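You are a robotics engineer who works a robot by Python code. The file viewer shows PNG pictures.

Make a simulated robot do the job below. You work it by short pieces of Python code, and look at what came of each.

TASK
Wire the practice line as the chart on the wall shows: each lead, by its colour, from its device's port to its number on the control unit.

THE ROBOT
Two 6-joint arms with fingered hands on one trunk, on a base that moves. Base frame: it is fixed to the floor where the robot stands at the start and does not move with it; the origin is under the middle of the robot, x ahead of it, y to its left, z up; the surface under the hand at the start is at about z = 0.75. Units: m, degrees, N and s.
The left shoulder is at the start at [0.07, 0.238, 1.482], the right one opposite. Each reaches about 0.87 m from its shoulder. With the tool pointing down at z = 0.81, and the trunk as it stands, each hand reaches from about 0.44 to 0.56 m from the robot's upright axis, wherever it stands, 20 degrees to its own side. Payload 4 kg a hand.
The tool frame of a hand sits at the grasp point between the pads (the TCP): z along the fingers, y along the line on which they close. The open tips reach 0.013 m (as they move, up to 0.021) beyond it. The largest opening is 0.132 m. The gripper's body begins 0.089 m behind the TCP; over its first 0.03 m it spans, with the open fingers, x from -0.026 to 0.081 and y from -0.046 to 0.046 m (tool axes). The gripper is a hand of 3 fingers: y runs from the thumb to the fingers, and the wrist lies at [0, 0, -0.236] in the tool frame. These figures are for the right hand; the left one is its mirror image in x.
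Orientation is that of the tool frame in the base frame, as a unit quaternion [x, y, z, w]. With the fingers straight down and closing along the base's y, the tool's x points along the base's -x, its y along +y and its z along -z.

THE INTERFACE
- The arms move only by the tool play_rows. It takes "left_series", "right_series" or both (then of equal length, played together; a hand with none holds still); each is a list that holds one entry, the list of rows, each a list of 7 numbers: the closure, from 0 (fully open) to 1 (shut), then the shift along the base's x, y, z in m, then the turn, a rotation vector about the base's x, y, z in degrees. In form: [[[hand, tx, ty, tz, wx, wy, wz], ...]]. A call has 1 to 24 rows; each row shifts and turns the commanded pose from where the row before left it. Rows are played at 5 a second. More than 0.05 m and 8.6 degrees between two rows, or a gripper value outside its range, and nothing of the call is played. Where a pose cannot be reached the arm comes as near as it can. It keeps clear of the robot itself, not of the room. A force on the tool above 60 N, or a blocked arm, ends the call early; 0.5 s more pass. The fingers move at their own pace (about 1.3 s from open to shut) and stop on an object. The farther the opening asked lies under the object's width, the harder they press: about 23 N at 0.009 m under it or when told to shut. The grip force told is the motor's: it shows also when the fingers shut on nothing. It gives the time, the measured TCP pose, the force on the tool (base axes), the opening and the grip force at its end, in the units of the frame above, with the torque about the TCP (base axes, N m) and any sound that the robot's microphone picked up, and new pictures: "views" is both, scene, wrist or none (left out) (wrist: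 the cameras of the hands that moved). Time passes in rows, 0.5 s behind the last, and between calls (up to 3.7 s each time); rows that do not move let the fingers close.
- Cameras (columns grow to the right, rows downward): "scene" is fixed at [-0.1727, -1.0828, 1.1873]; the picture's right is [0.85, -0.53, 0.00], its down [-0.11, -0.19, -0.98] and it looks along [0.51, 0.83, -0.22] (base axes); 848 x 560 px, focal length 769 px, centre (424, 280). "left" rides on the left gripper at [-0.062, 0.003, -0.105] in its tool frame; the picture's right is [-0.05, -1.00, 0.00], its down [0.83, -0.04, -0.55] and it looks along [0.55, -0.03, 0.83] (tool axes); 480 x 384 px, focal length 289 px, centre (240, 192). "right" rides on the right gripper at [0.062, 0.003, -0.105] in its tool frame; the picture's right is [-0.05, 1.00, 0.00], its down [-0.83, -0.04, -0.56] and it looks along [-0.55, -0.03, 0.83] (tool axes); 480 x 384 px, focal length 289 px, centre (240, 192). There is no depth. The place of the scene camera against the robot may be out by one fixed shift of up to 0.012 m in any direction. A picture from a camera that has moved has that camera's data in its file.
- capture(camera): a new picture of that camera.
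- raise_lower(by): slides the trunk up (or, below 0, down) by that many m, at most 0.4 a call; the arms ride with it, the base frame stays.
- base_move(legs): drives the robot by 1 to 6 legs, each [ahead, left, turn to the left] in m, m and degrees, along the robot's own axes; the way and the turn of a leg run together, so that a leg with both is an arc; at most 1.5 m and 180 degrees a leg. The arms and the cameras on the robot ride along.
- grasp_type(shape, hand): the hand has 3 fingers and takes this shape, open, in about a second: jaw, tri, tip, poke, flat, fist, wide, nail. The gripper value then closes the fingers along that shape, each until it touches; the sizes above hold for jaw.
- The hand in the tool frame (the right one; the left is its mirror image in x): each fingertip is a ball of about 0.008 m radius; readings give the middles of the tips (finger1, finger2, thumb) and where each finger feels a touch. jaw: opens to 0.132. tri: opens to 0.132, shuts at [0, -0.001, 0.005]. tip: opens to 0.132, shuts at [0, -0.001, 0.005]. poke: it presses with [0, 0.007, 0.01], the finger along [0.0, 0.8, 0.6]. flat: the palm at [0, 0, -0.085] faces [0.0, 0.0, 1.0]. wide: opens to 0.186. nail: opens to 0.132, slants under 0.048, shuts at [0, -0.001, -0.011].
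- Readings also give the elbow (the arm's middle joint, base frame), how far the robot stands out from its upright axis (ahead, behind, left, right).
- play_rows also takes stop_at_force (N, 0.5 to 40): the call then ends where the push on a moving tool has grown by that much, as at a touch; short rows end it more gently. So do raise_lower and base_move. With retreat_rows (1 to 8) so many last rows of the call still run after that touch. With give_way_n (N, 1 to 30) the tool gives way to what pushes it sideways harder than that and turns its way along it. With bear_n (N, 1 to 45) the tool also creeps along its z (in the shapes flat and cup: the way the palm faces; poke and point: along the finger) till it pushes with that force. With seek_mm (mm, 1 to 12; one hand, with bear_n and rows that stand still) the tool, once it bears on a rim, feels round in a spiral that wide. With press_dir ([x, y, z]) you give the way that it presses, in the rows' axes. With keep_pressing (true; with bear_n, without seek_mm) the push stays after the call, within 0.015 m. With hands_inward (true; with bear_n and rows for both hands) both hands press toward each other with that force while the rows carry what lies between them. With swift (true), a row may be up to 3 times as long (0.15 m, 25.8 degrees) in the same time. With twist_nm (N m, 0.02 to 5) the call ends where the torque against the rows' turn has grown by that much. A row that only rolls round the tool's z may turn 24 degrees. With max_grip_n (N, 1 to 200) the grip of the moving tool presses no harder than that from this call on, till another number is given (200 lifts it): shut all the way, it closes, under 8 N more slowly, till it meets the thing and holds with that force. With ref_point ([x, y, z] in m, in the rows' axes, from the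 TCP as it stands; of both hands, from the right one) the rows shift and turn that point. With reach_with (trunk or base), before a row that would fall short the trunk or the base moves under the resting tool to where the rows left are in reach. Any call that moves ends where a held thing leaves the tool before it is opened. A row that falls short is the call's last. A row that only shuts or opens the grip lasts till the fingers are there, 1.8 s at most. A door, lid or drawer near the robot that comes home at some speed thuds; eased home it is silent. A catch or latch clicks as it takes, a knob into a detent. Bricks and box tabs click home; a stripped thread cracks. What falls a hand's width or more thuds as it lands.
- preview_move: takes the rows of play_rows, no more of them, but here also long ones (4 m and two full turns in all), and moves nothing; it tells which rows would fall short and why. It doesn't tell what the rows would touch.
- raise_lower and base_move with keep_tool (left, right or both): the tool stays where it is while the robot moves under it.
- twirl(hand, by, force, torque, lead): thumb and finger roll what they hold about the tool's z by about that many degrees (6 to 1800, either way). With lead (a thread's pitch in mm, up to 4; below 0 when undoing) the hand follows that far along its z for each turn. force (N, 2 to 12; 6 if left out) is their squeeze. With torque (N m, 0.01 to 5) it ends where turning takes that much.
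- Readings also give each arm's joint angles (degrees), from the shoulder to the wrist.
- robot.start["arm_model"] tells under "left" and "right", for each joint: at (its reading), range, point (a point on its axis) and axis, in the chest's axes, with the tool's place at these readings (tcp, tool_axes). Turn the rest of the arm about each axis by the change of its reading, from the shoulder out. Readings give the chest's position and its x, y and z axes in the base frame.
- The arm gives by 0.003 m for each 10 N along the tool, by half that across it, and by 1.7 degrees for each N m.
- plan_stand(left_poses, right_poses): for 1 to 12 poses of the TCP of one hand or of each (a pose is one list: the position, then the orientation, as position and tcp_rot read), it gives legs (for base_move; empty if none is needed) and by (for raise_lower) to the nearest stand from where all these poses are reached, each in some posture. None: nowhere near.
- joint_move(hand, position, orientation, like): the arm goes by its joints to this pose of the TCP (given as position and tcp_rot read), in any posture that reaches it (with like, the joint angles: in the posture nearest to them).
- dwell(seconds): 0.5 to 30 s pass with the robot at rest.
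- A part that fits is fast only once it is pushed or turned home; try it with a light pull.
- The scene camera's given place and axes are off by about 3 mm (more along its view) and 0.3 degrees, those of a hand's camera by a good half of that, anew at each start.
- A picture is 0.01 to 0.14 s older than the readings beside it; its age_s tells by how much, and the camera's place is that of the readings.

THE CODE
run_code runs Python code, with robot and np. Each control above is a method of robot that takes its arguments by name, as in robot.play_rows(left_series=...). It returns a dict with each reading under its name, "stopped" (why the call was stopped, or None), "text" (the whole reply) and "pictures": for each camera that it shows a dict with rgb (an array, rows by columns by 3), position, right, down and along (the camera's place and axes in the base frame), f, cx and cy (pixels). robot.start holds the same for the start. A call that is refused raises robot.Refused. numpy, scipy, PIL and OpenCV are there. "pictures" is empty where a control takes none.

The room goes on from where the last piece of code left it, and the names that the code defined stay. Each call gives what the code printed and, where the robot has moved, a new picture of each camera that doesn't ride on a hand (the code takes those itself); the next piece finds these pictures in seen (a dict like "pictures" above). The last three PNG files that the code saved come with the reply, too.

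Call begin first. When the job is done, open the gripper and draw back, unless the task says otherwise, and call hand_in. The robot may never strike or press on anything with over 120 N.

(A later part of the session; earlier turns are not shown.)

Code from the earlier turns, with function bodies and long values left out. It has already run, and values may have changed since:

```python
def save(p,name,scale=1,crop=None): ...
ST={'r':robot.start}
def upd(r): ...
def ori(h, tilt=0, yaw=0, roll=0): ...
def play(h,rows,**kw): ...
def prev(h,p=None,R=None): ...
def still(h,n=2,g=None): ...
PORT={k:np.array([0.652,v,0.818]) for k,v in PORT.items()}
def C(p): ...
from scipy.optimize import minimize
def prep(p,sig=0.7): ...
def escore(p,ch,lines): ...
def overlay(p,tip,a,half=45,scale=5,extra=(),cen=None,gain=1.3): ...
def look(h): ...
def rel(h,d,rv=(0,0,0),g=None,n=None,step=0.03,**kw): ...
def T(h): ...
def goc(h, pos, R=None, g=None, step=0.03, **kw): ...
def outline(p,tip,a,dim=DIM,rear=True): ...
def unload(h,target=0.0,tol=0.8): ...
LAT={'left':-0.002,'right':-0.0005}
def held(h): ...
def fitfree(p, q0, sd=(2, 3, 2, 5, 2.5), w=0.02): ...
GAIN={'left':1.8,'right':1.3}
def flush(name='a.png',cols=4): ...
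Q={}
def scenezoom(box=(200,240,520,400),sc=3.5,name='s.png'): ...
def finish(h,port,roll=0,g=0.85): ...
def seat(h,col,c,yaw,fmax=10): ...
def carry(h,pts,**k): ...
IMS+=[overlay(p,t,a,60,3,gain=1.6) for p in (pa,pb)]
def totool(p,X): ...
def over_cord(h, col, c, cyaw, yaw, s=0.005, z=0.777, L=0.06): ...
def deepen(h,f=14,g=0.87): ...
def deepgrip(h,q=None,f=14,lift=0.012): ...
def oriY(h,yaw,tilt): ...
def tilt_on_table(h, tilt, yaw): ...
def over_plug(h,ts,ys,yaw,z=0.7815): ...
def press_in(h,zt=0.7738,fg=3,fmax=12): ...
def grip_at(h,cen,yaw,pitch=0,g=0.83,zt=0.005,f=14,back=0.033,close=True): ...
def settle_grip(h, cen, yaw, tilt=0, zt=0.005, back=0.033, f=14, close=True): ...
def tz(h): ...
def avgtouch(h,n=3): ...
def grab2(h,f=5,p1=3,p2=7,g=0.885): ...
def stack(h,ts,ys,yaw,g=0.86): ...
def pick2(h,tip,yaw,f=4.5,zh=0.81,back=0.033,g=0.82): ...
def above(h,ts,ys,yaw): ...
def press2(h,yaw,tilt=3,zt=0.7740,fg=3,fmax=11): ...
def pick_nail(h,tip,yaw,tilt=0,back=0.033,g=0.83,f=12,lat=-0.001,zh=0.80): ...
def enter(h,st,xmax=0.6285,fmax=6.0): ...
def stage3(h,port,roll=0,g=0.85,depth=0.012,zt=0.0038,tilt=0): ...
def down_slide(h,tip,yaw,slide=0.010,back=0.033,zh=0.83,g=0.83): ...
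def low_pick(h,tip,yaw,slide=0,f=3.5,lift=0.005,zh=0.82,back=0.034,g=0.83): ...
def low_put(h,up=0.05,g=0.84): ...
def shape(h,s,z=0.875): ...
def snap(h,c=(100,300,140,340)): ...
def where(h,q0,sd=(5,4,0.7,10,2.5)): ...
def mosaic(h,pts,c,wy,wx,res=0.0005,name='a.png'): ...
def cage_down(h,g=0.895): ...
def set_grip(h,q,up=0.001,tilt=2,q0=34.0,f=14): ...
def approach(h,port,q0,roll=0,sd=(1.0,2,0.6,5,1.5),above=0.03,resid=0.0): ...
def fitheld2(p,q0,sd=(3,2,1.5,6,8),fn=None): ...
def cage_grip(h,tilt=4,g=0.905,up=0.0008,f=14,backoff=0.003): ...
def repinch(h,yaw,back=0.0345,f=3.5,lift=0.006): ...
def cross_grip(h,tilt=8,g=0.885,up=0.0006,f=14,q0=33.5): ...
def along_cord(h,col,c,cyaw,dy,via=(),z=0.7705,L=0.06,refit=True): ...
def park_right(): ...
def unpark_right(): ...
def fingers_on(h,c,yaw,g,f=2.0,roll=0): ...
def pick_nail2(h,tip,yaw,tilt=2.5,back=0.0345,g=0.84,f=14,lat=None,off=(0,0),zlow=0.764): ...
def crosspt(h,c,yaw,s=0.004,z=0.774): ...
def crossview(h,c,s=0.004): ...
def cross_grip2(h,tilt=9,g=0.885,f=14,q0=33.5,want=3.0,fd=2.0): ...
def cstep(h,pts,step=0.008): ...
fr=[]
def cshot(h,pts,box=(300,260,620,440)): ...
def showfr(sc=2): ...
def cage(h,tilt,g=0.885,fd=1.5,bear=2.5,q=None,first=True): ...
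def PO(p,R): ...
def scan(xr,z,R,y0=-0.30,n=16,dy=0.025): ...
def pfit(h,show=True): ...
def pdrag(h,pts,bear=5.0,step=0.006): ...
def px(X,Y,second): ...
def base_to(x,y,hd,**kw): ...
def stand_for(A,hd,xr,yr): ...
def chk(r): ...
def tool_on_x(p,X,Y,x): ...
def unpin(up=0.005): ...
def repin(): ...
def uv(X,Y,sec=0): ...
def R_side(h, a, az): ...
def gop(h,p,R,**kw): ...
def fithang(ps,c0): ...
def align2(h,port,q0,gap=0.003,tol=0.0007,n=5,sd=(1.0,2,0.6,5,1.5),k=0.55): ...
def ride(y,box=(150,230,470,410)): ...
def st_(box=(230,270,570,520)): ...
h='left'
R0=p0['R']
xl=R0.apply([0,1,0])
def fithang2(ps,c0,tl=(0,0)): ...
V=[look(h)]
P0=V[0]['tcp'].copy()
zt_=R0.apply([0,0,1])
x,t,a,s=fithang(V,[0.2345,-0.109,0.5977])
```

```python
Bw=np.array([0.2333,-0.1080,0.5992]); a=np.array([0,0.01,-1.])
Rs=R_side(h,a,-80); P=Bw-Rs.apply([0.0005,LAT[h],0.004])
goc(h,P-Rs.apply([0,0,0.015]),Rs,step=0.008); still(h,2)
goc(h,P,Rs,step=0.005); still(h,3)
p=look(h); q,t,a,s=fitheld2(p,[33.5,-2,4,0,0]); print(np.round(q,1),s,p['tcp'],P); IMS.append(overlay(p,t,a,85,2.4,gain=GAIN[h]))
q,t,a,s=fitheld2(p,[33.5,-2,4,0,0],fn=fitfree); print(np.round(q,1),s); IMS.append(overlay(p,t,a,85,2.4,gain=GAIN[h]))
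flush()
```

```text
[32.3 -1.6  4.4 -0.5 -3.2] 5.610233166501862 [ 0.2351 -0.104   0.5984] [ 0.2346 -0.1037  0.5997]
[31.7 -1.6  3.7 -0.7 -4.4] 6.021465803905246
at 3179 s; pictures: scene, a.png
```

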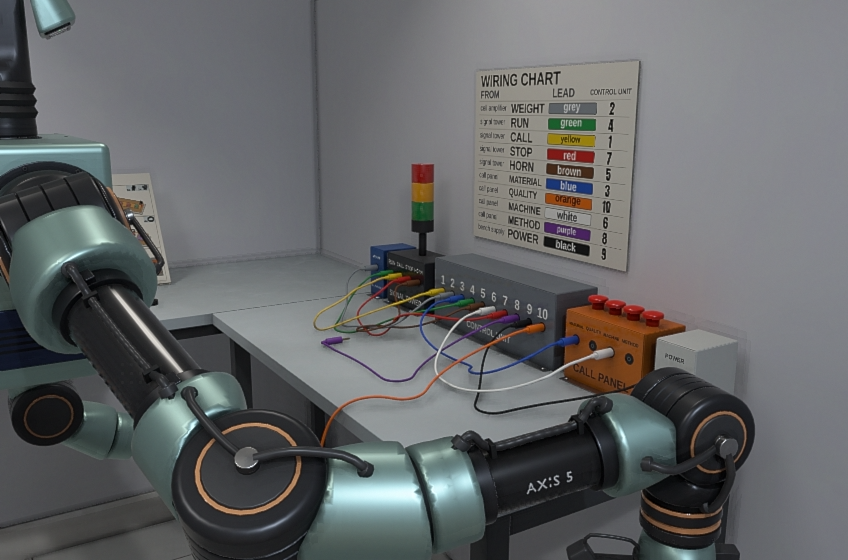

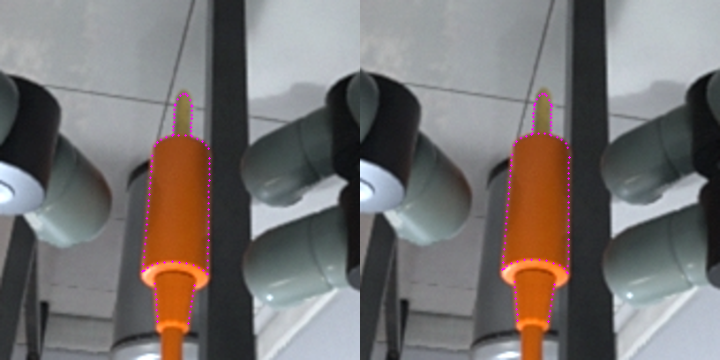

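```python
rel(h,[0,0,0.0013],n=1); still(h,2)
p=look(h); q,t,a,s=fitheld2(p,[33.5,-2,4,0,-2]); print(np.round(q,1),s,p['tcp'])
play(h,[[0.87,0,0,0,0,0,0]]*2); play(h,[[1,0,0,0,0,0,0]]*5,max_grip_n=7); print(T(h))
play(h,[[1,0,0,0,0,0,0]]*2,max_grip_n=12); print(T(h)); print(avgtouch(h,3))
p=look(h); q,t,a,s=fitheld2(p,[33.5,-2,4.5,0,0]); print(np.round(q,1),s); IMS.append(overlay(p,t,a,85,2.4,gain=GAIN[h])); flush()
```

```text
[33.5 -2.1  4.  -0.4 -3.2] 5.659466908612028 [ 0.2352 -0.1059  0.5983]
t=3182.8 p=[ 0.2345 -0.1054  0.6009] F=[0.06, 0.24, -0.13] w=0.0084 gf=6.9 tips=[[11.6, 5.6], [12.9, 4.9], [-12.5, 4.2]] touch=[[-10.4, 5.4, 4.1], [12.0, 6.0, 3.7], [0.8, -6.6, 5.1]]
t=3183.4 p=[ 0.2345 -0.1054  0.6009] F=[-0.32, 0.12, 0.13] w=0.0088 gf=12.3 tips=[[10.4, 5.3], [12.9, 4.9], [-12.5, 4.2]] touch=[[-11.0, 5.8, 4.3], [12.1, 5.6, 3.9], [0.5, -5.8, 5.3]]
(array([3.8, 4.1, 4.8]), np.float64(9.4))
[34.3 -2.   5.   0.4 -2.4] 5.804982108250653
at 3184 s; pictures: scene, a.png
```

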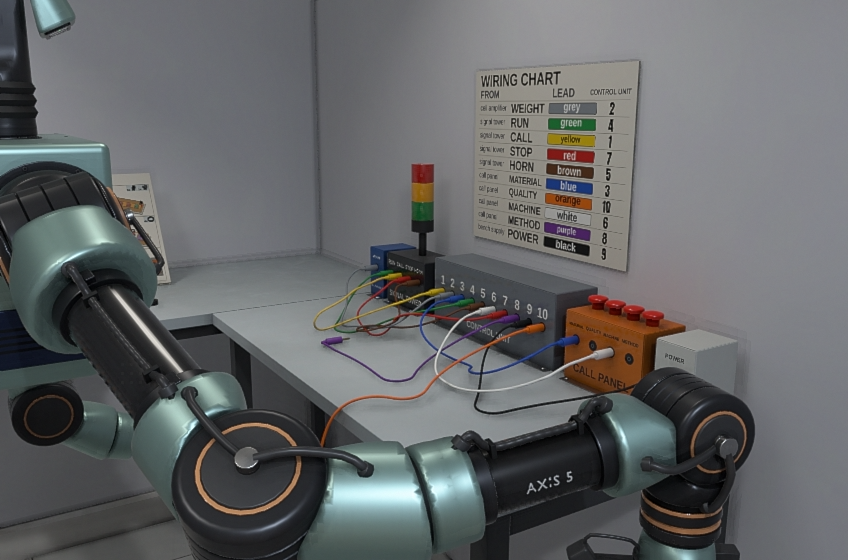

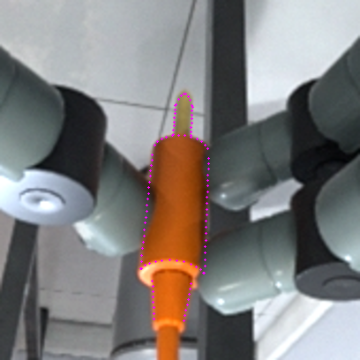

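```python
Q[h]=q; y0=-0.105
gop(h,[0.208,y0+0.045,0.595],ori(h,-72,100),step=0.008); print(tz(h),held(h))
r=upd(robot.raise_lower(by=0.11,stop_at_force=6)); print(r['left_position'],r['stopped'],tz(h),held(h))
gop(h,[0.205,y0+0.115,0.695],ori(h,-40,100),step=0.008); print(tz(h),held(h),ST['r'][h+'_ft_force'])
snap(h,(0,384,48,432)); flush()
```

```text
at [0.208, -0.0573, 0.5993] [-13.3, 6.9, 0.0, 94.2, 80.8, -76.8, -5.6] None
[4.3, 4.5, 5.1] True
[0.2074, -0.0589, 0.709] None [4.1, 3.9, 5.1] True
  at [0.2052, 0.0094, 0.6943] [-12.9, 8.7, 0.0, 112.0, 47.0, -88.3, 15.9] None
[4.5, 4.1, 3.7] True [-0.6, -0.1, -1.0]
at 3196 s; pictures: scene, a.png
```

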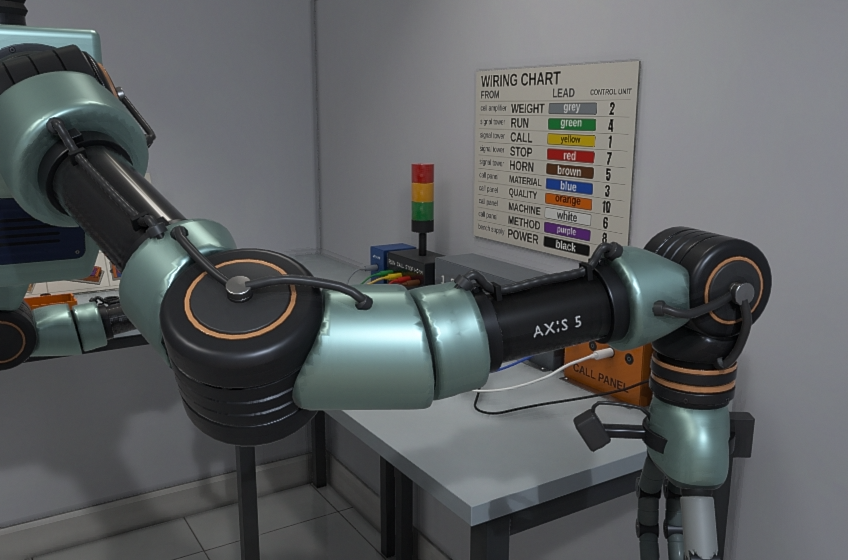

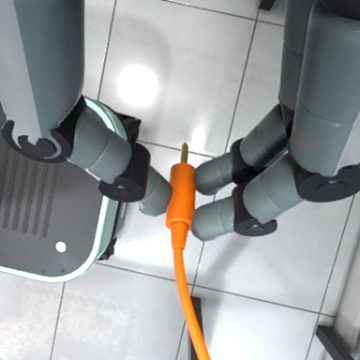

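```python
r=upd(robot.raise_lower(by=0.135,stop_at_force=6)); print(r['left_position'],r['stopped'],tz(h),held(h),r[h+'_ft_force'])
gop(h,[0.25,-0.02,0.835],ori(h,-15,92),step=0.008); print(tz(h),held(h),ST['r'][h+'_ft_force'])
gop(h,[0.29,-0.04,0.845],ori(h,0,90),step=0.008); print(tz(h),held(h),ST['r'][h+'_ft_force'])
snap(h,(0,384,48,432)); flush()
```

```text
[0.2052, 0.0088, 0.8301] None [4.0, 3.2, 5.2] True [0.7, 0.4, -0.5]
Traceback (most recent call last):
  File "code300", line 2, in <module>
    gop(h,[0.25,-0.02,0.835],ori(h,-15,92),step=0.008); print(tz(h),held(h),ST['r'][h+'_ft_force'])
    ~~~^^^^^^^^^^^^^^^^^^^^^^^^^^^^^^^^^^^^^^^^^^^^^^^
  File "code255", line 3, in gop
    if 'every row is in reach' not in t: raise RuntimeError(t)
                                         ^^^^^^^^^^^^^^^^^^^^^
RuntimeError: left hand would fall short: row 2 (row 2: the arm would meet the robot's body; short by 0.017 m and 8.0 degrees; no clear posture reaches the last pose from here; it does with the base -0.071 m ahead and -0.071 to the left; it does with the tool turned by [-15.0, -1.0, 0.0] degrees about the base axes; with reach_with the robot looks for a place from which the rows are in reach)
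left fingertips at the last pose, as now bent (base frame): [[0.261, -0.032, 0.833], [0.261, -0.008, 0.827], [0.237, -0.021, 0.831]]
at 3205 s; pictures: scene
```

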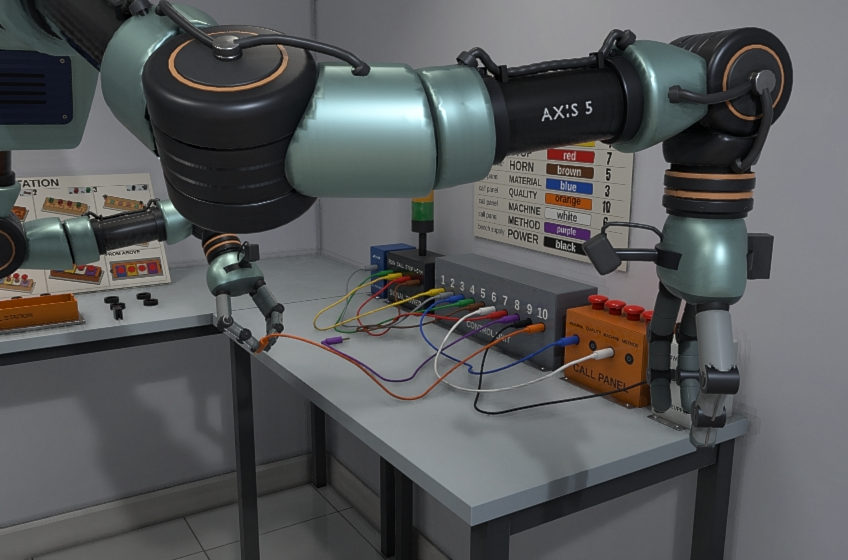

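```python
print(ST['r']['robot x, y, heading'],ST['r'][h+'_joint angles'],{k:np.round(v,4).tolist() for k,v in PORT.items()})
for P,R in (([0.29,0.0,0.84],ori(h,-20,90)),([0.30,-0.03,0.845],ori(h,-15,75)),([0.31,-0.03,0.845],ori(h,0,70)),([0.33,-0.05,0.85],ori(h,0,45))):
    prev(h,np.array(P),R)
```

```text
[-0.1701, -0.1103, -0.2] [-12.9, 8.7, 0.0, 112.2, 47.0, -88.4, 16.1] {'WEIGHT': [0.65, 0.4634, 0.82], 'RUN': [0.65, 0.3902, 0.82], 'CALL': [0.65, 0.3522, 0.82], 'STOP': [0.65, 0.3142, 0.82], 'HORN': [0.65, 0.2762, 0.82], 'MATERIAL': [0.65, -0.2074, 0.82], 'QUALITY': [0.65, -0.2454, 0.82], 'MACHINE': [0.65, -0.2834, 0.82], 'METHOD': [0.65, -0.3214, 0.82], 'POWER': [0.65, -0.4032, 0.82], '1': [0.65, 0.1817, 0.82], '2': [0.65, 0.1477, 0.82], '3': [0.65, 0.1137, 0.82], '4': [0.65, 0.0797, 0.82], '5': [0.65, 0.0457, 0.82], '6': [0.65, 0.0117, 0.82], '7': [0.65, -0.0223, 0.82], '8': [0.65, -0.0563, 0.82], '9': [0.65, -0.0903, 0.82], '10': [0.65, -0.1243, 0.82]}
every row is in reach
left fingertips at the last pose, as now bent (base frame): [[0.3, -0.012, 0.84], [0.301, 0.01, 0.831], [0.277, 0.0, 0.836]]
left hand would fall short: row 3 (row 3: the arm would meet the robot's body; short by 0.032 m and 11.0 degrees; no clear posture reaches the last pose from here; it does with the base -0.1 m ahead and 0.0 to the left; it does with the tool turned by [-13.0, -7.0, 3.0] degrees about the base axes; with reach_with the robot looks for a place from which the rows are in reach)
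left fingertips at the last pose, as now bent (base frame): [[0.307, -0.044, 0.843], [0.314, -0.022, 0.837], [0.287, -0.027, 0.841]]
left hand would fall short: row 2, 3, 4 (row 2: the arm would meet the robot's body; short by 0.004 m and 2.0 degrees; no clear posture reaches the last pose from here; it does with the base -0.071 m ahead and -0.071 to the left; it does with the tool turned by [-27.0, -13.0, 0.0] degrees about the base axes; with reach_with the robot looks for a place from which the rows are in reach)
left fingertips at the last pose, as now bent (base frame): [[0.316, -0.044, 0.84], [0.325, -0.022, 0.84], [0.298, -0.025, 0.841]]
left hand would fall short: row 3, 4, 5 (row 3: the arm would meet the robot's body; short by 0.022 m and 11.0 degrees; no clear posture reaches the last pose from here; it does with the base -0.071 m ahead and -0.071 to the left; it does with the tool turned by [-30.0, 0.0, 0.0] degrees about the base axes; with reach_with the robot looks for a place from which the rows are in reach)
left fingertips at the last pose, as now bent (base frame): [[0.329, -0.066, 0.845], [0.347, -0.049, 0.845], [0.321, -0.041, 0.846]]
at 3205 s; pictures: scene
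```

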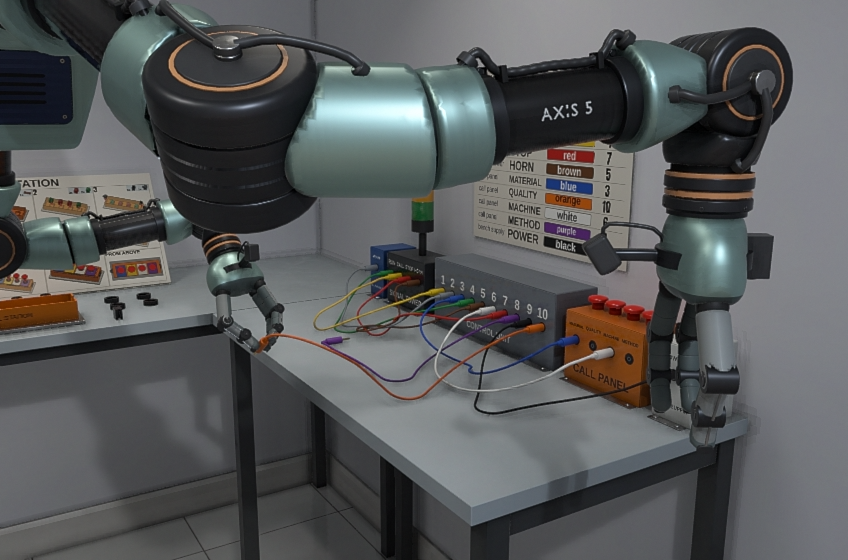

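```python
gop(h,[0.28,0.0,0.84],ori(h,-22,90),step=0.008); print(tz(h),held(h),ST['r'][h+'_ft_force'])
r=base_to(-0.15,-0.32,0,keep_tool='left'); print(r['left_position'],tz(h),held(h),r['right_position'])
gop(h,[0.32,-0.04,0.85],ori(h,0,85),step=0.008); print(tz(h),held(h),ST['r'][h+'_ft_force'])
snap(h,(0,384,48,432)); flush()
```

```text
at [0.2777, -0.0011, 0.8432] [6.2, -6.9, 0.0, 101.8, 16.0, -107.0, 5.8] None
[4.0, 4.6, 5.4] True [0.2, 0.4, -1.1]
base [-0.1474, -0.3246, -0.2] None
[0.2799, -0.0036, 0.8431] [4.2, 4.5, 4.7] True [0.2926, -0.9442, 0.9613]
  at [0.3186, -0.0427, 0.8522] [11.0, 9.2, 0.0, 100.5, 9.6, -111.1, -3.1] None
[3.8, 4.0, 4.8] True [-0.3, 0.5, -1.1]
at 3214 s; pictures: scene, a.png
```

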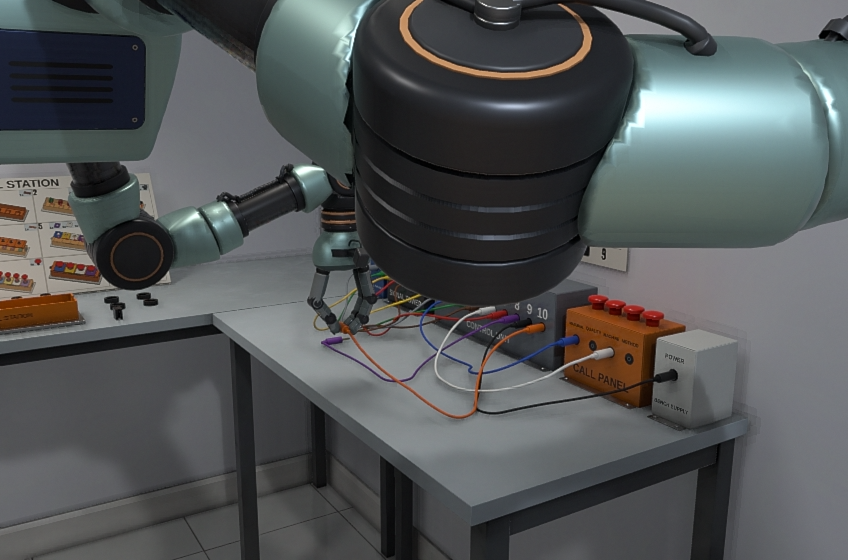

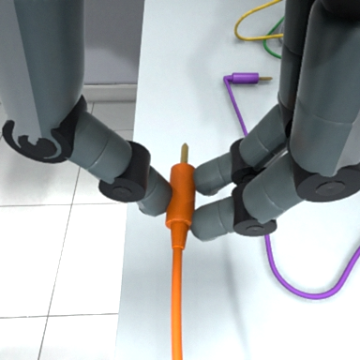

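```python
fr.clear()
gop(h,[0.37,-0.07,0.91],ori(h,0,70),step=0.01); st_((280,240,680,480))
r=base_to(-0.06,-0.44,0,keep_tool='left'); print(r['right_position']); st_((280,240,680,480))
gop(h,[0.42,-0.13,0.94],ori(h,0,35),step=0.01); st_((280,240,680,480))
gop(h,[0.44,-0.20,0.94],ori(h,0,5),step=0.01); st_((280,240,680,480))
showfr(1.5); snap(h,(0,384,48,432)); flush()
```

```text
Traceback (most recent call last):
  File "code303", line 2, in <module>
    gop(h,[0.37,-0.07,0.91],ori(h,0,70),step=0.01); st_((280,240,680,480))
    ~~~^^^^^^^^^^^^^^^^^^^^^^^^^^^^^^^^^^^^^^^^^^^
  File "code255", line 3, in gop
    if 'every row is in reach' not in t: raise RuntimeError(t)
                                         ^^^^^^^^^^^^^^^^^^^^^
RuntimeError: left hand would fall short: row 2 (row 2: joint 5 at its end (1 is at the shoulder); short by 0.035 m and 6.0 degrees; the last pose is in reach with the trunk moved by 0.05 m; with reach_with the robot looks for a place from which the rows are in reach)
left fingertips at the last pose, as now bent (base frame): [[0.378, -0.085, 0.905], [0.386, -0.062, 0.905], [0.358, -0.065, 0.906]]
at 3214 s; pictures: scene
```

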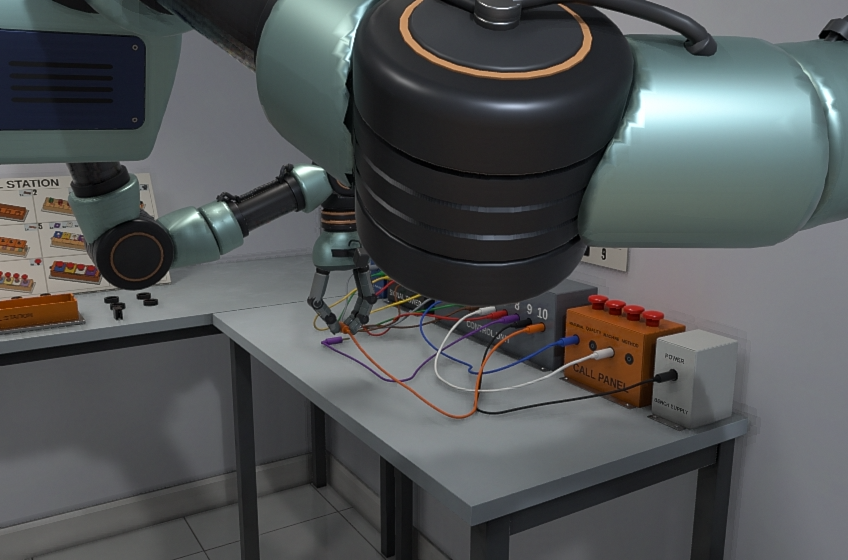

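```python
fr.clear(); BX=(280,240,680,480)
r=upd(robot.raise_lower(by=0.08,stop_at_force=6)); print(r['left_position'],r['stopped']); st_(BX)
r=base_to(-0.12,-0.44,0,keep_tool='left'); print(r['right_position']); 
gop(h,[0.38,-0.08,0.93],ori(h,0,65),step=0.01); st_(BX)
gop(h,[0.42,-0.13,0.93],ori(h,0,35),step=0.01); st_(BX)
gop(h,[0.44,-0.20,0.93],ori(h,0,5),step=0.01); st_(BX)
showfr(1.5); snap(h,(0,384,48,432)); flush()
```

```text
[0.3204, -0.0417, 0.9323] None
      [4.0, 4.2, 4.7] 0.0086 [-0.2  0.4  0.3] [0.3204, -0.0417, 0.9323]
base [-0.12, -0.4417, -0.0] None
[0.3243, -1.058, 1.0397]
  at [0.3783, -0.0796, 0.9319] [17.3, 20.3, 0.0, 88.7, 20.3, -106.2, -25.6] None
      [4.6, 4.1, 3.4] 0.0097 [-0.5 -0.5 -0.2] [0.3783, -0.0796, 0.9319]
  at [0.4184, -0.1321, 0.9288] [23.5, 10.4, 0.0, 82.1, 10.3, -105.1, -56.5] None
      [4.0, 4.5, 3.9] 0.0097 [ 0.3 -0.4  0.3] [0.4184, -0.1321, 0.9288]
  at [0.4404, -0.2012, 0.9307] [27.7, 0.2, 0.0, 77.0, -0.2, -104.6, -85.2] None
      [4.2, 3.8, 3.8] 0.0098 [ 0.2 -0.7 -0.4] [0.4404, -0.2012, 0.9307]
at 3229 s; pictures: scene, s.png, a.png
```

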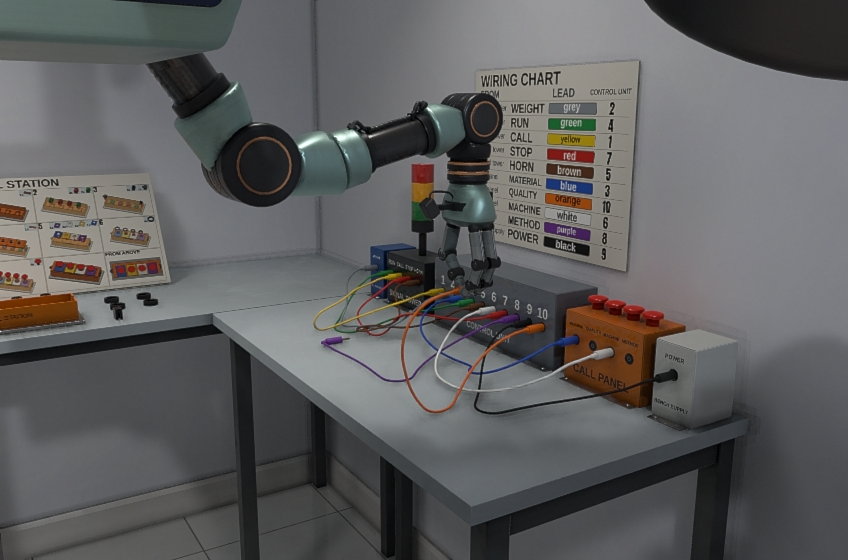

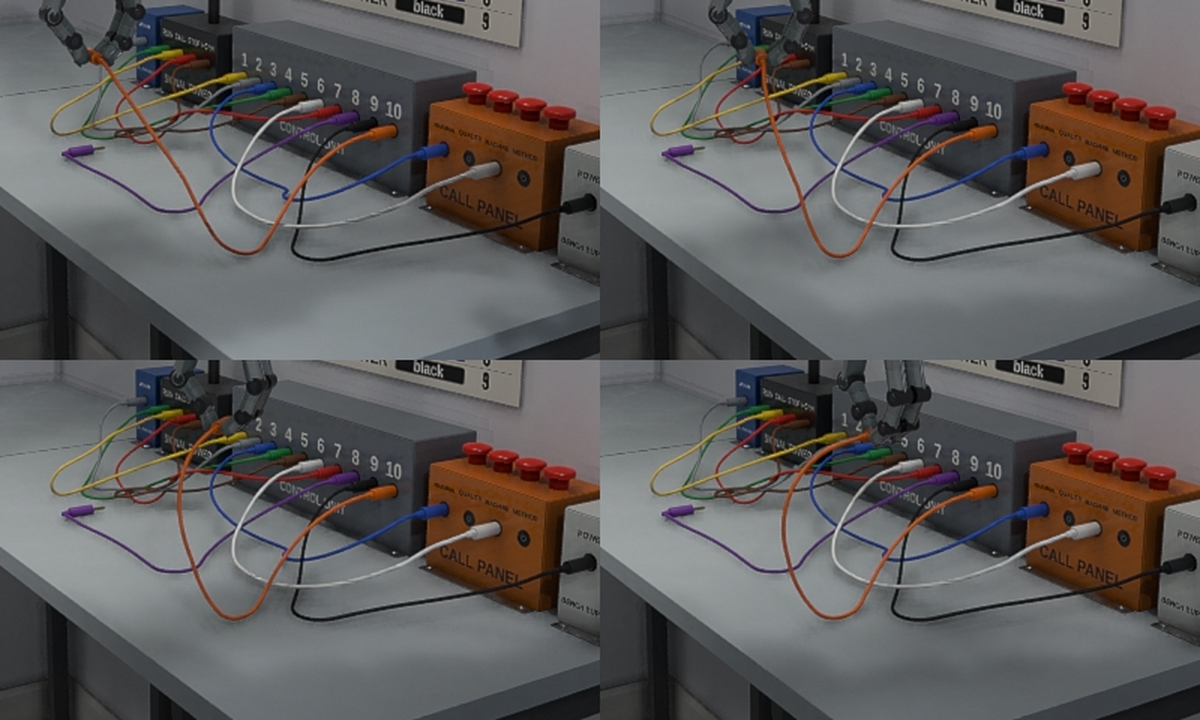

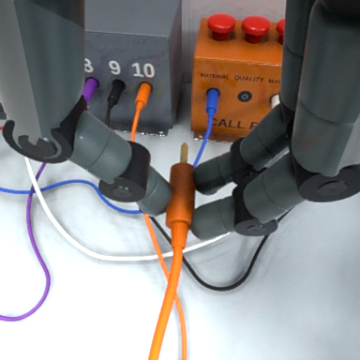

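```python
gop(h,[0.46,-0.27,0.925],ori(h,0,0),step=0.01); st_(BX)
r=base_to(0.0,-0.50,0); print(r['right_position'],r['left_position']) if False else None
```

```text
at [0.4566, -0.2713, 0.9256] [31.3, -8.5, 0.0, 69.6, -7.1, -101.1, -86.9] None
      [5.8, 3.7, 3.9] 0.0085 [-0.2  0.1 -0.5] [0.4566, -0.2713, 0.9256]
base [0.0005, -0.4978, -0.1] None
at 3233 s; pictures: scene
```

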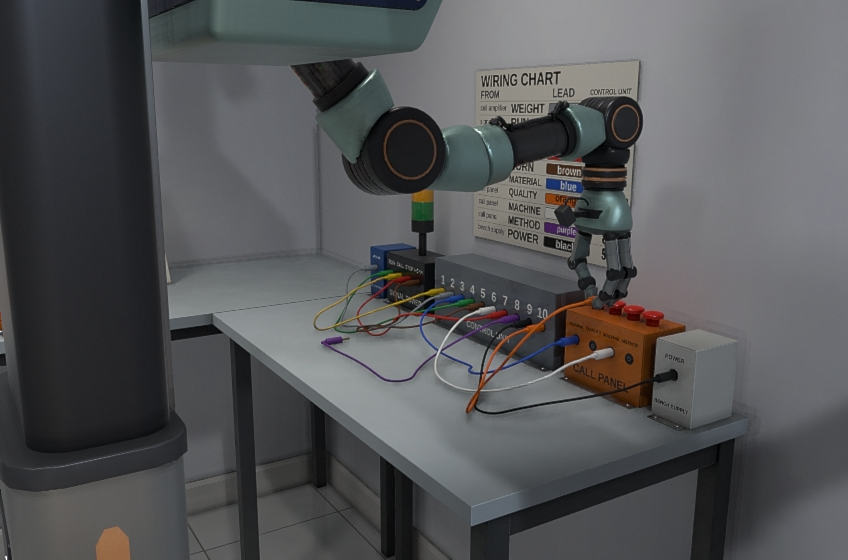

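```python
still(h,2); print(T(h)); p=look(h); q,t,a,s=fitheld2(p,Q[h]); print(np.round(q,1),s); Q[h]=q
IMS.append(overlay(p,t,a,85,2.4,gain=GAIN[h])); snap(h,(0,384,48,432))
gop(h,[0.565,-0.262,0.925],ori(h,0,0),step=0.008); st_(BX)
r=upd(robot.raise_lower(by=-0.06,stop_at_force=5)); print(r['left_position'],r['stopped']); st_(BX)
snap(h,(0,384,48,432)); flush(); showfr(1.5)
```

```text
t=3233.7 p=[ 0.5738 -0.3286  0.9251] F=[-0.01, 0.17, 0.02] w=0.0086 gf=11.5 tips=[[12.0, 5.2], [13.0, 4.3], [-12.1, 3.8]] touch=[[-11.5, 6.0, 5.6], [11.8, 5.5, 4.3], [-0.5, -6.1, 4.0]]
[34.5 -1.5  5.4  0.2  1.9] 5.233676819514132
  at [0.5642, -0.2624, 0.9252] [28.7, -0.1, 0.0, 74.5, 0.2, -103.2, -89.8] None
      [5.2, 4.0, 3.8] 0.0083 [-0.6 -0.3  0. ] [0.5642, -0.2624, 0.9252]
[0.5644, -0.2626, 0.866] None
      [5.3, 2.9, 5.4] 0.0072 [ 0.1  0.4 -0.2] [0.5644, -0.2626, 0.866]
at 3240 s; pictures: scene, a.png, s.png
```

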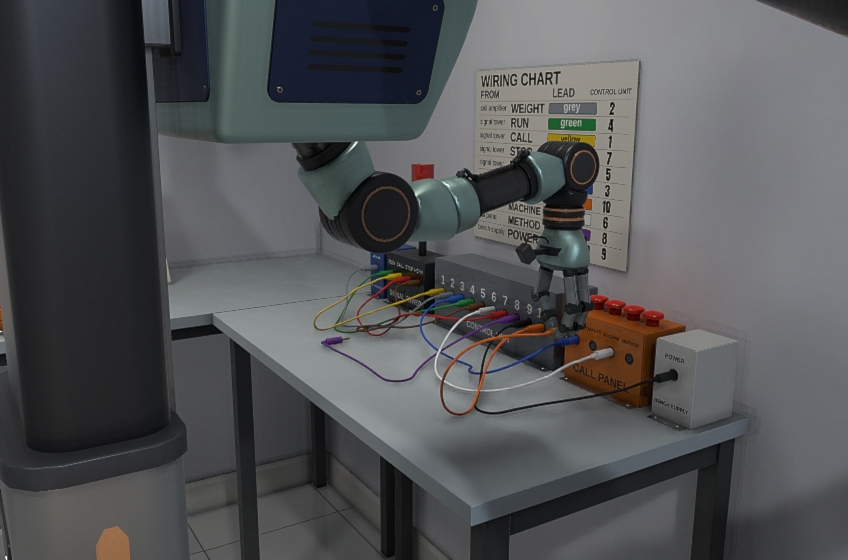

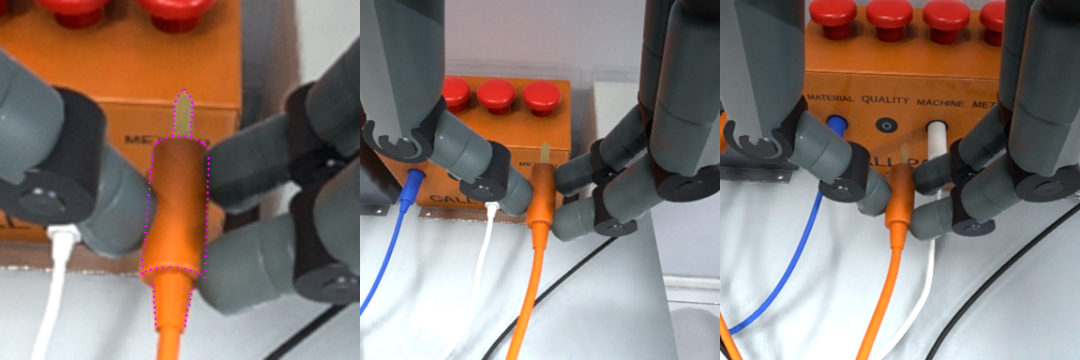

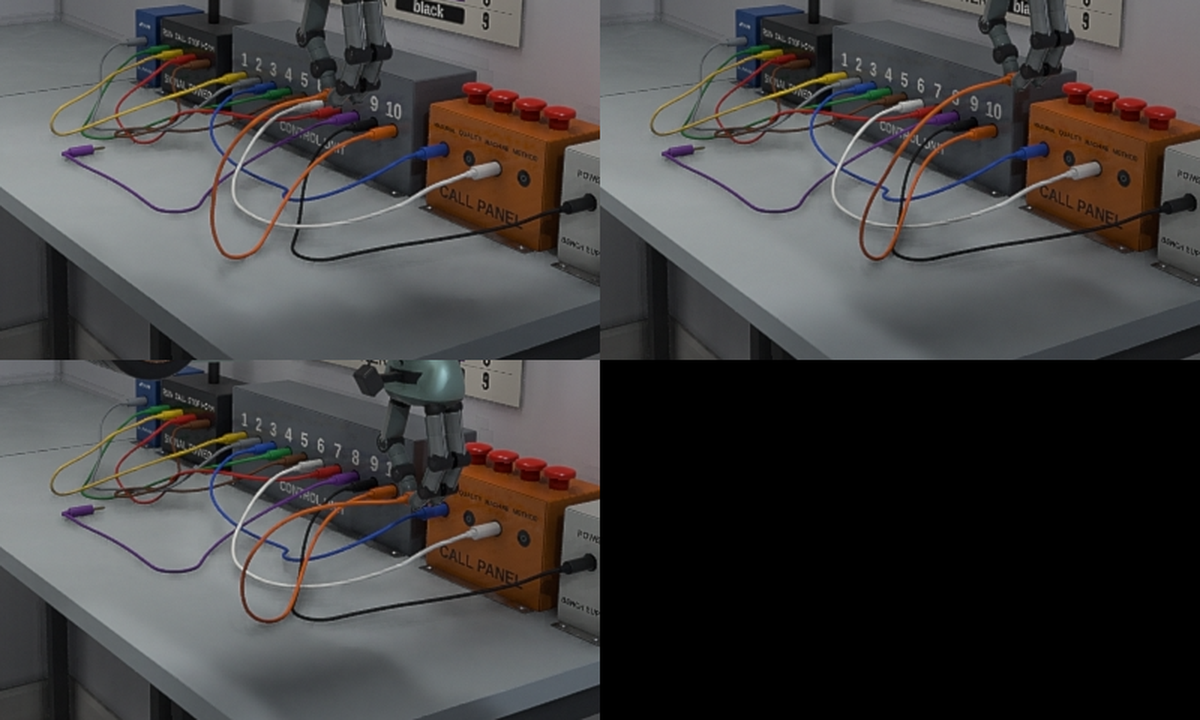

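```python
rel(h,[0.01,0.016,0.012],n=3)
r=upd(robot.raise_lower(by=-0.02,stop_at_force=5)); print(r['left_position'],r['stopped'])
prev(h,np.array([0.634,-0.2454,0.824]),ori(h,3,0))
still(h,1); p=look(h); q,t,a,s=fitheld2(p,Q[h]); print(np.round(q,1),s,avgtouch(h,2)); Q[h]=q
st=approach(h,'QUALITY',q,0,above=0.032,resid=float(np.clip(q[4],0,1.5)))
st=align2(h,'QUALITY',Q[h]); print(T(h)); flush()
```

```text
[0.5736, -0.2463, 0.8578] None
every row is in reach
left fingertips at the last pose, as now bent (base frame): [[0.623, -0.257, 0.818], [0.647, -0.258, 0.82], [0.635, -0.233, 0.82]]
[34.3 -2.2  5.6  0.7  0.5] 4.746380244125513 (array([4.6, 3.6, 5.6]), np.float64(7.2))
  align [34.3 -2.1  5.6  1.   0.4] d [ 9.1 -0.6 -0.2] ax [-0.4  0.7] 5.31 0.97
  align [34.3 -2.1  5.6  1.   0.3] d [ 3.1 -0.3 -0.8] ax [-0.3  0.5] 5.23 0.72
  align [34.4 -2.   5.6  0.8 -0.1] d [ 0.5 -0.2  2.7] ax [-0.1  0.2] 5.2 0.76
  align [34.5 -2.   5.6  0.8  0.4] d [3.9 0.4 0. ] ax [-0.2  0.7] 5.18 0.92
  align [34.5 -2.   5.7  0.8  0.3] d [4.  0.4 0. ] X [ 0.65   -0.2459  0.8216] tcp [ 0.6115 -0.2482  0.8269] 5.28 0.92
t=3250.3 p=[ 0.6099 -0.2465  0.8279] F=[0.16, 0.15, 0.37] w=0.0085 gf=12.3 tips=[[10.5, 5.2], [13.0, 4.3], [-13.3, 4.3]] touch=[[-10.6, 5.2, 4.2], [11.5, 5.9, 4.1], [-0.1, -6.1, 3.6]]
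at 3250 s; pictures: scene, a.png
```

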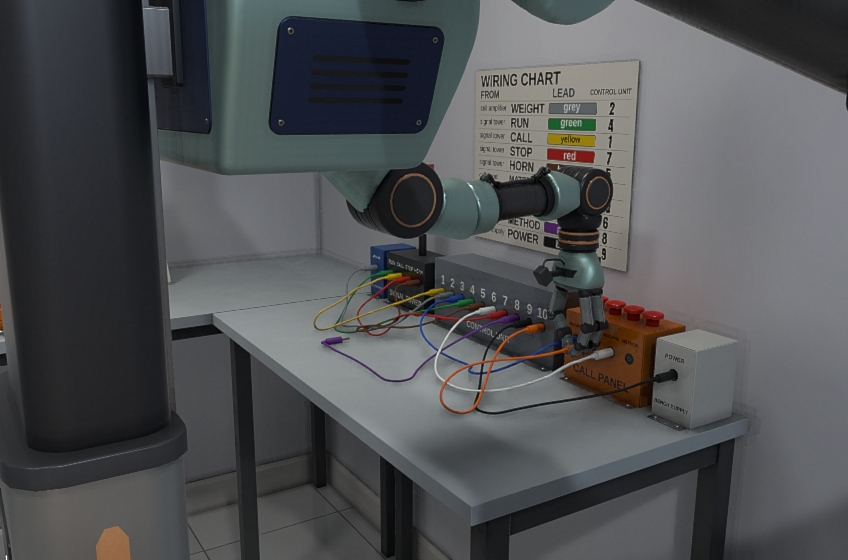

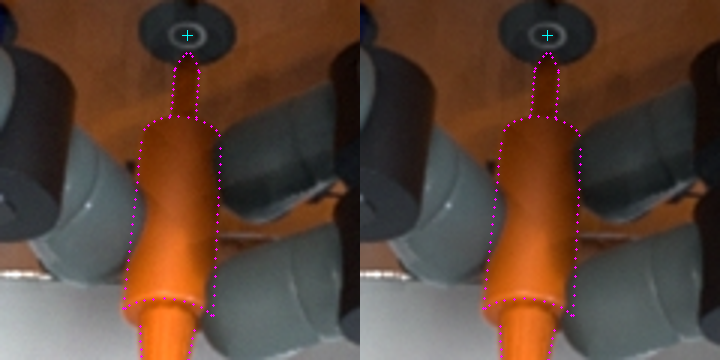

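```python
sn,dep=enter(h,st,xmax=0.627,fmax=5.5); print(sn,dep,T(h)); flush()
```

```text
push [-0.98  0.19 -0.2 ] 0.6182 12.4 
   push [-0.34  0.36 -1.05] 0.6206 12.4 
   push [-1.92 -0.01 -0.49] 0.6207 11.9 
   push [-3.46 -0.49 -0.82] 0.6224 12.0 
   push [-3.11  0.25 -0.81] 0.6247 11.6 
   push [-2.91 -0.03 -1.15] 0.6271 11.5 
  depth 11.5
  in hand [33.9 -2.3  5.3  0.7 -2.1]
False 0.01082289568596461 t=3257.3 p=[ 0.6271 -0.2468  0.8256] F=[-2.91, -0.03, -1.15] w=0.0092 gf=11.5 tips=[[10.5, 5.2], [11.4, 3.6], [-13.3, 4.3]] touch=[[-11.1, 5.0, 4.7], [11.9, 4.8, 4.4], [0.3, -7.9, 3.3]]
at 3257 s; pictures: scene, a.png
```

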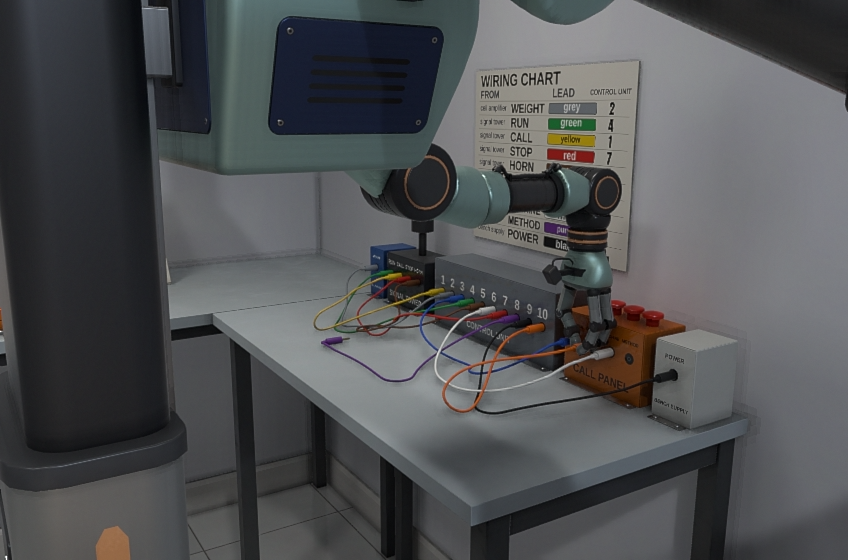

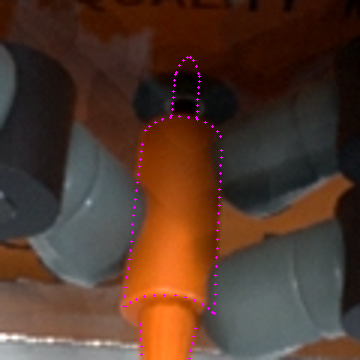

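```python
print(unload(h)); p,q,t,a=where(h,Q[h]); dep=t[0]-0.65; print('dep',dep)
dep=float(np.clip(dep,0.009,0.013))
sn=stage3(h,'QUALITY',0,g=0.875,depth=dep,zt=0.0048,tilt=3); print(sn,T(h)); snap(h); flush()
```

```text
[ 0.19 -0.03 -0.48]
  where [34.8 -2.4  5.8  0.7  0.9] 5.29 [ 0.6273 -0.2473  0.8265]
dep 0.012127637719545503
  regrip [39.  -3.2  3.4  1.6 -0.7] 5.01 tcp [ 0.621  -0.2476  0.824 ] e [-1.1 -1.2 -0. ]
  regrip [39.4 -2.9  3.3  1.8 -0.6] 4.91 tcp [ 0.6207 -0.2474  0.824 ] e [-0.8 -0.9 -0. ]
   t=3263.6 p=[ 0.6202 -0.248   0.8235] F=[-0.06, -0.57, 0.41] w=0.0074 gf=19.9 tips=[[9.8, 3.8], [12.4, 4.6], [-11.0, 3.6]] touch=[[-8.8, 5.2, 3.4], [11.3, 6.0, 4.9], [0.1, -5.1, 3.0]]
   push [-2.95 -0.38  0.01] 0.6206 19.6 
   push [-6.38 -0.36  0.91] 0.6204 20.4 
   push [-8.54 -0.33  1.17] 0.6206 20.2 
   push [-12.59  -0.06   1.04] 0.6221 19.8 
   push [-13.5    0.26   1.02] 0.6234 20.1 
   push [-15.88  -0.37   1.02] 0.624 19.9 
   push [-13.32   0.12   1.09] 0.6272 20.1 ['heard: snap']
  SNAP, seated [-17.65   0.38   3.1 ] [ 0.6297 -0.2473  0.8232]
True t=3271.6 p=[ 0.6275 -0.2483  0.8234] F=[-17.65, 0.38, 3.1] w=0.0073 gf=20.0 tips=[[9.8, 3.8], [12.4, 4.6], [-11.3, 2.7]] touch=[[-8.6, 7.7, 4.4], [11.1, 5.9, 4.9], [-0.3, -5.1, 4.1]]
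at 3272 s; pictures: scene, a.png
```

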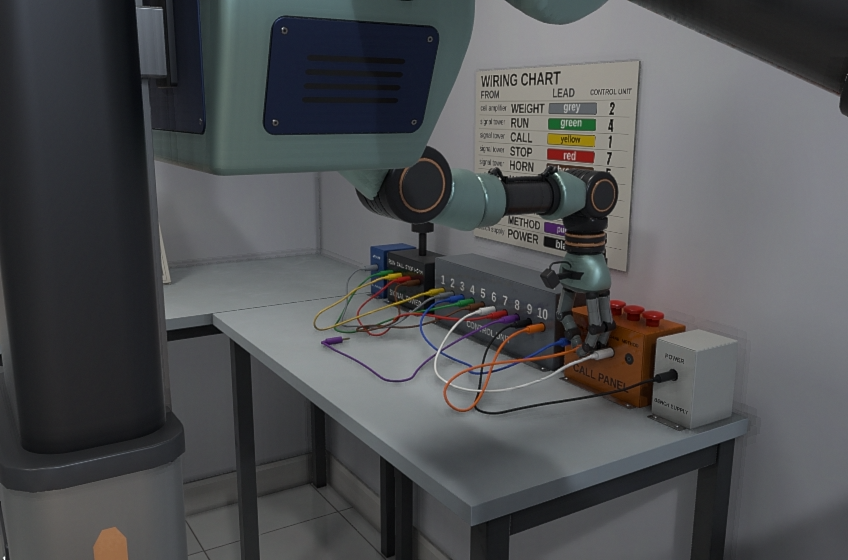

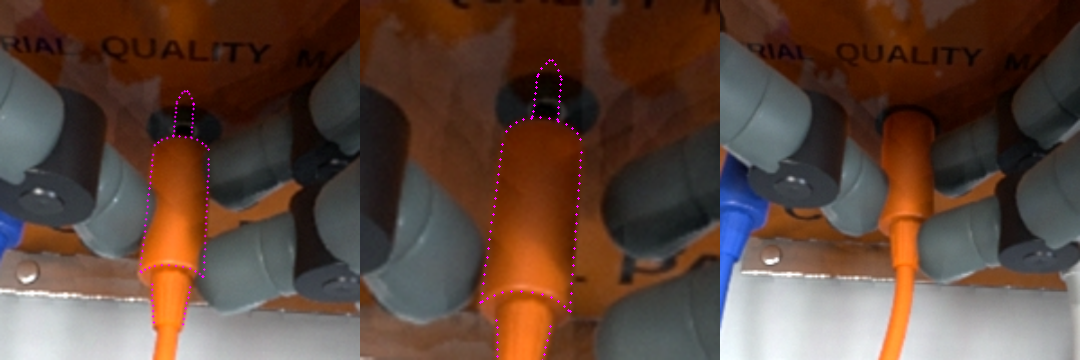

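```python
finish(h,'QUALITY',0,g=0.875); snap(h,(0,384,48,432)); flush(); print(T(h))
```

```text
final depth/yaw/pitch [18.8  0.3  1.3] 4.87
t=3278.2 p=[ 0.5985 -0.248   0.8747] F=[0.04, 0.16, -0.33] w=0.0168 gf=0.0 tips=[[16.3, 4.5], [15.6, 4.5], [-18.6, 5.0]] touch=None
at 3278 s; pictures: scene, a.png
```

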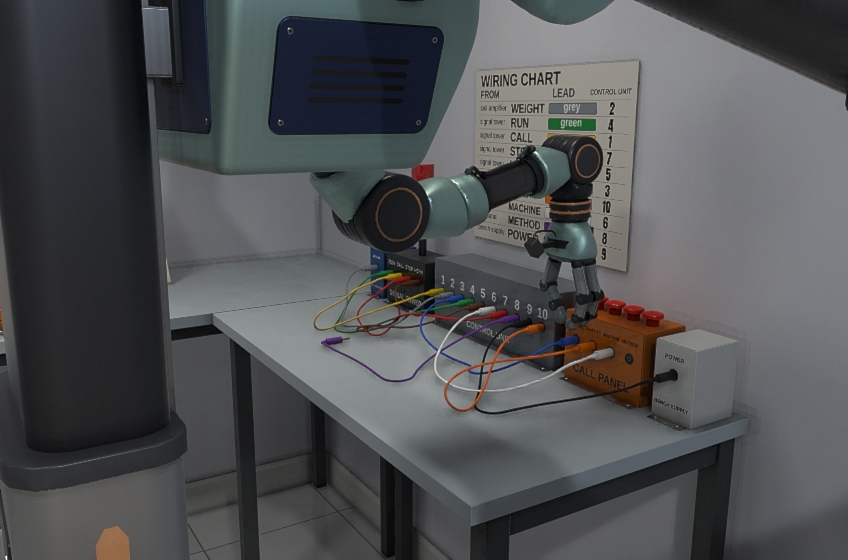

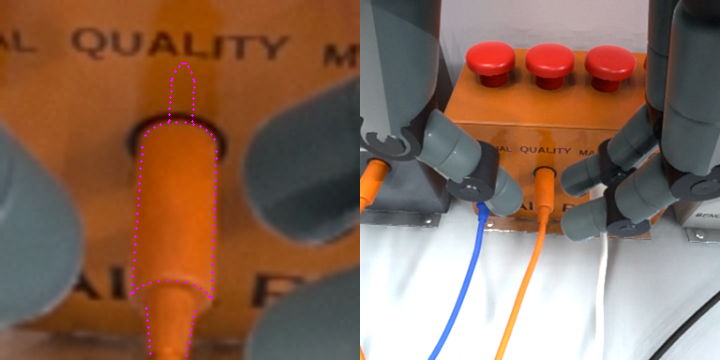

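```python
gop(h,[0.54,-0.24,0.885],ori(h,0,0),g=0.0)
r=upd(robot.raise_lower(by=0.06)); 
r=base_to(-0.08,-0.42,0); print(r['left_position'])
ps1=[]
for P in ([0.47,-0.22,0.94],[0.47,-0.10,0.94],[0.40,-0.16,0.94]):
    try:
        gop(h,P,ori(h,0,0)); still(h,1); ps1.append(look(h))
    except RuntimeError as e: print(str(e)[:200])
save(np.hstack([np.clip(p['rgb'][::-1,::-1]*GAIN[h],0,255).astype(np.uint8) for p in ps1]),'a.png')
scenezoom((300,270,700,440),3)
```

```text
at [0.5413, -0.2386, 0.8869] [25.8, 3.4, 0.0, 86.3, 3.5, -111.6, -90.1] None
base [-0.083, -0.4234, -0.1] None
[0.4598, -0.1605, 0.9447]
  at [0.4694, -0.2208, 0.9407] [27.3, -5.7, 0.0, 82.9, -5.4, -110.0, -89.7] None
  at [0.4702, -0.0978, 0.9395] [28.0, 12.0, 0.0, 80.5, 11.3, -108.4, -92.0] None
  at [0.4034, -0.1554, 0.939] [16.0, 5.2, 0.0, 99.5, 5.8, -115.3, -89.4] None
at 3287 s; pictures: scene, a.png, s.png
```

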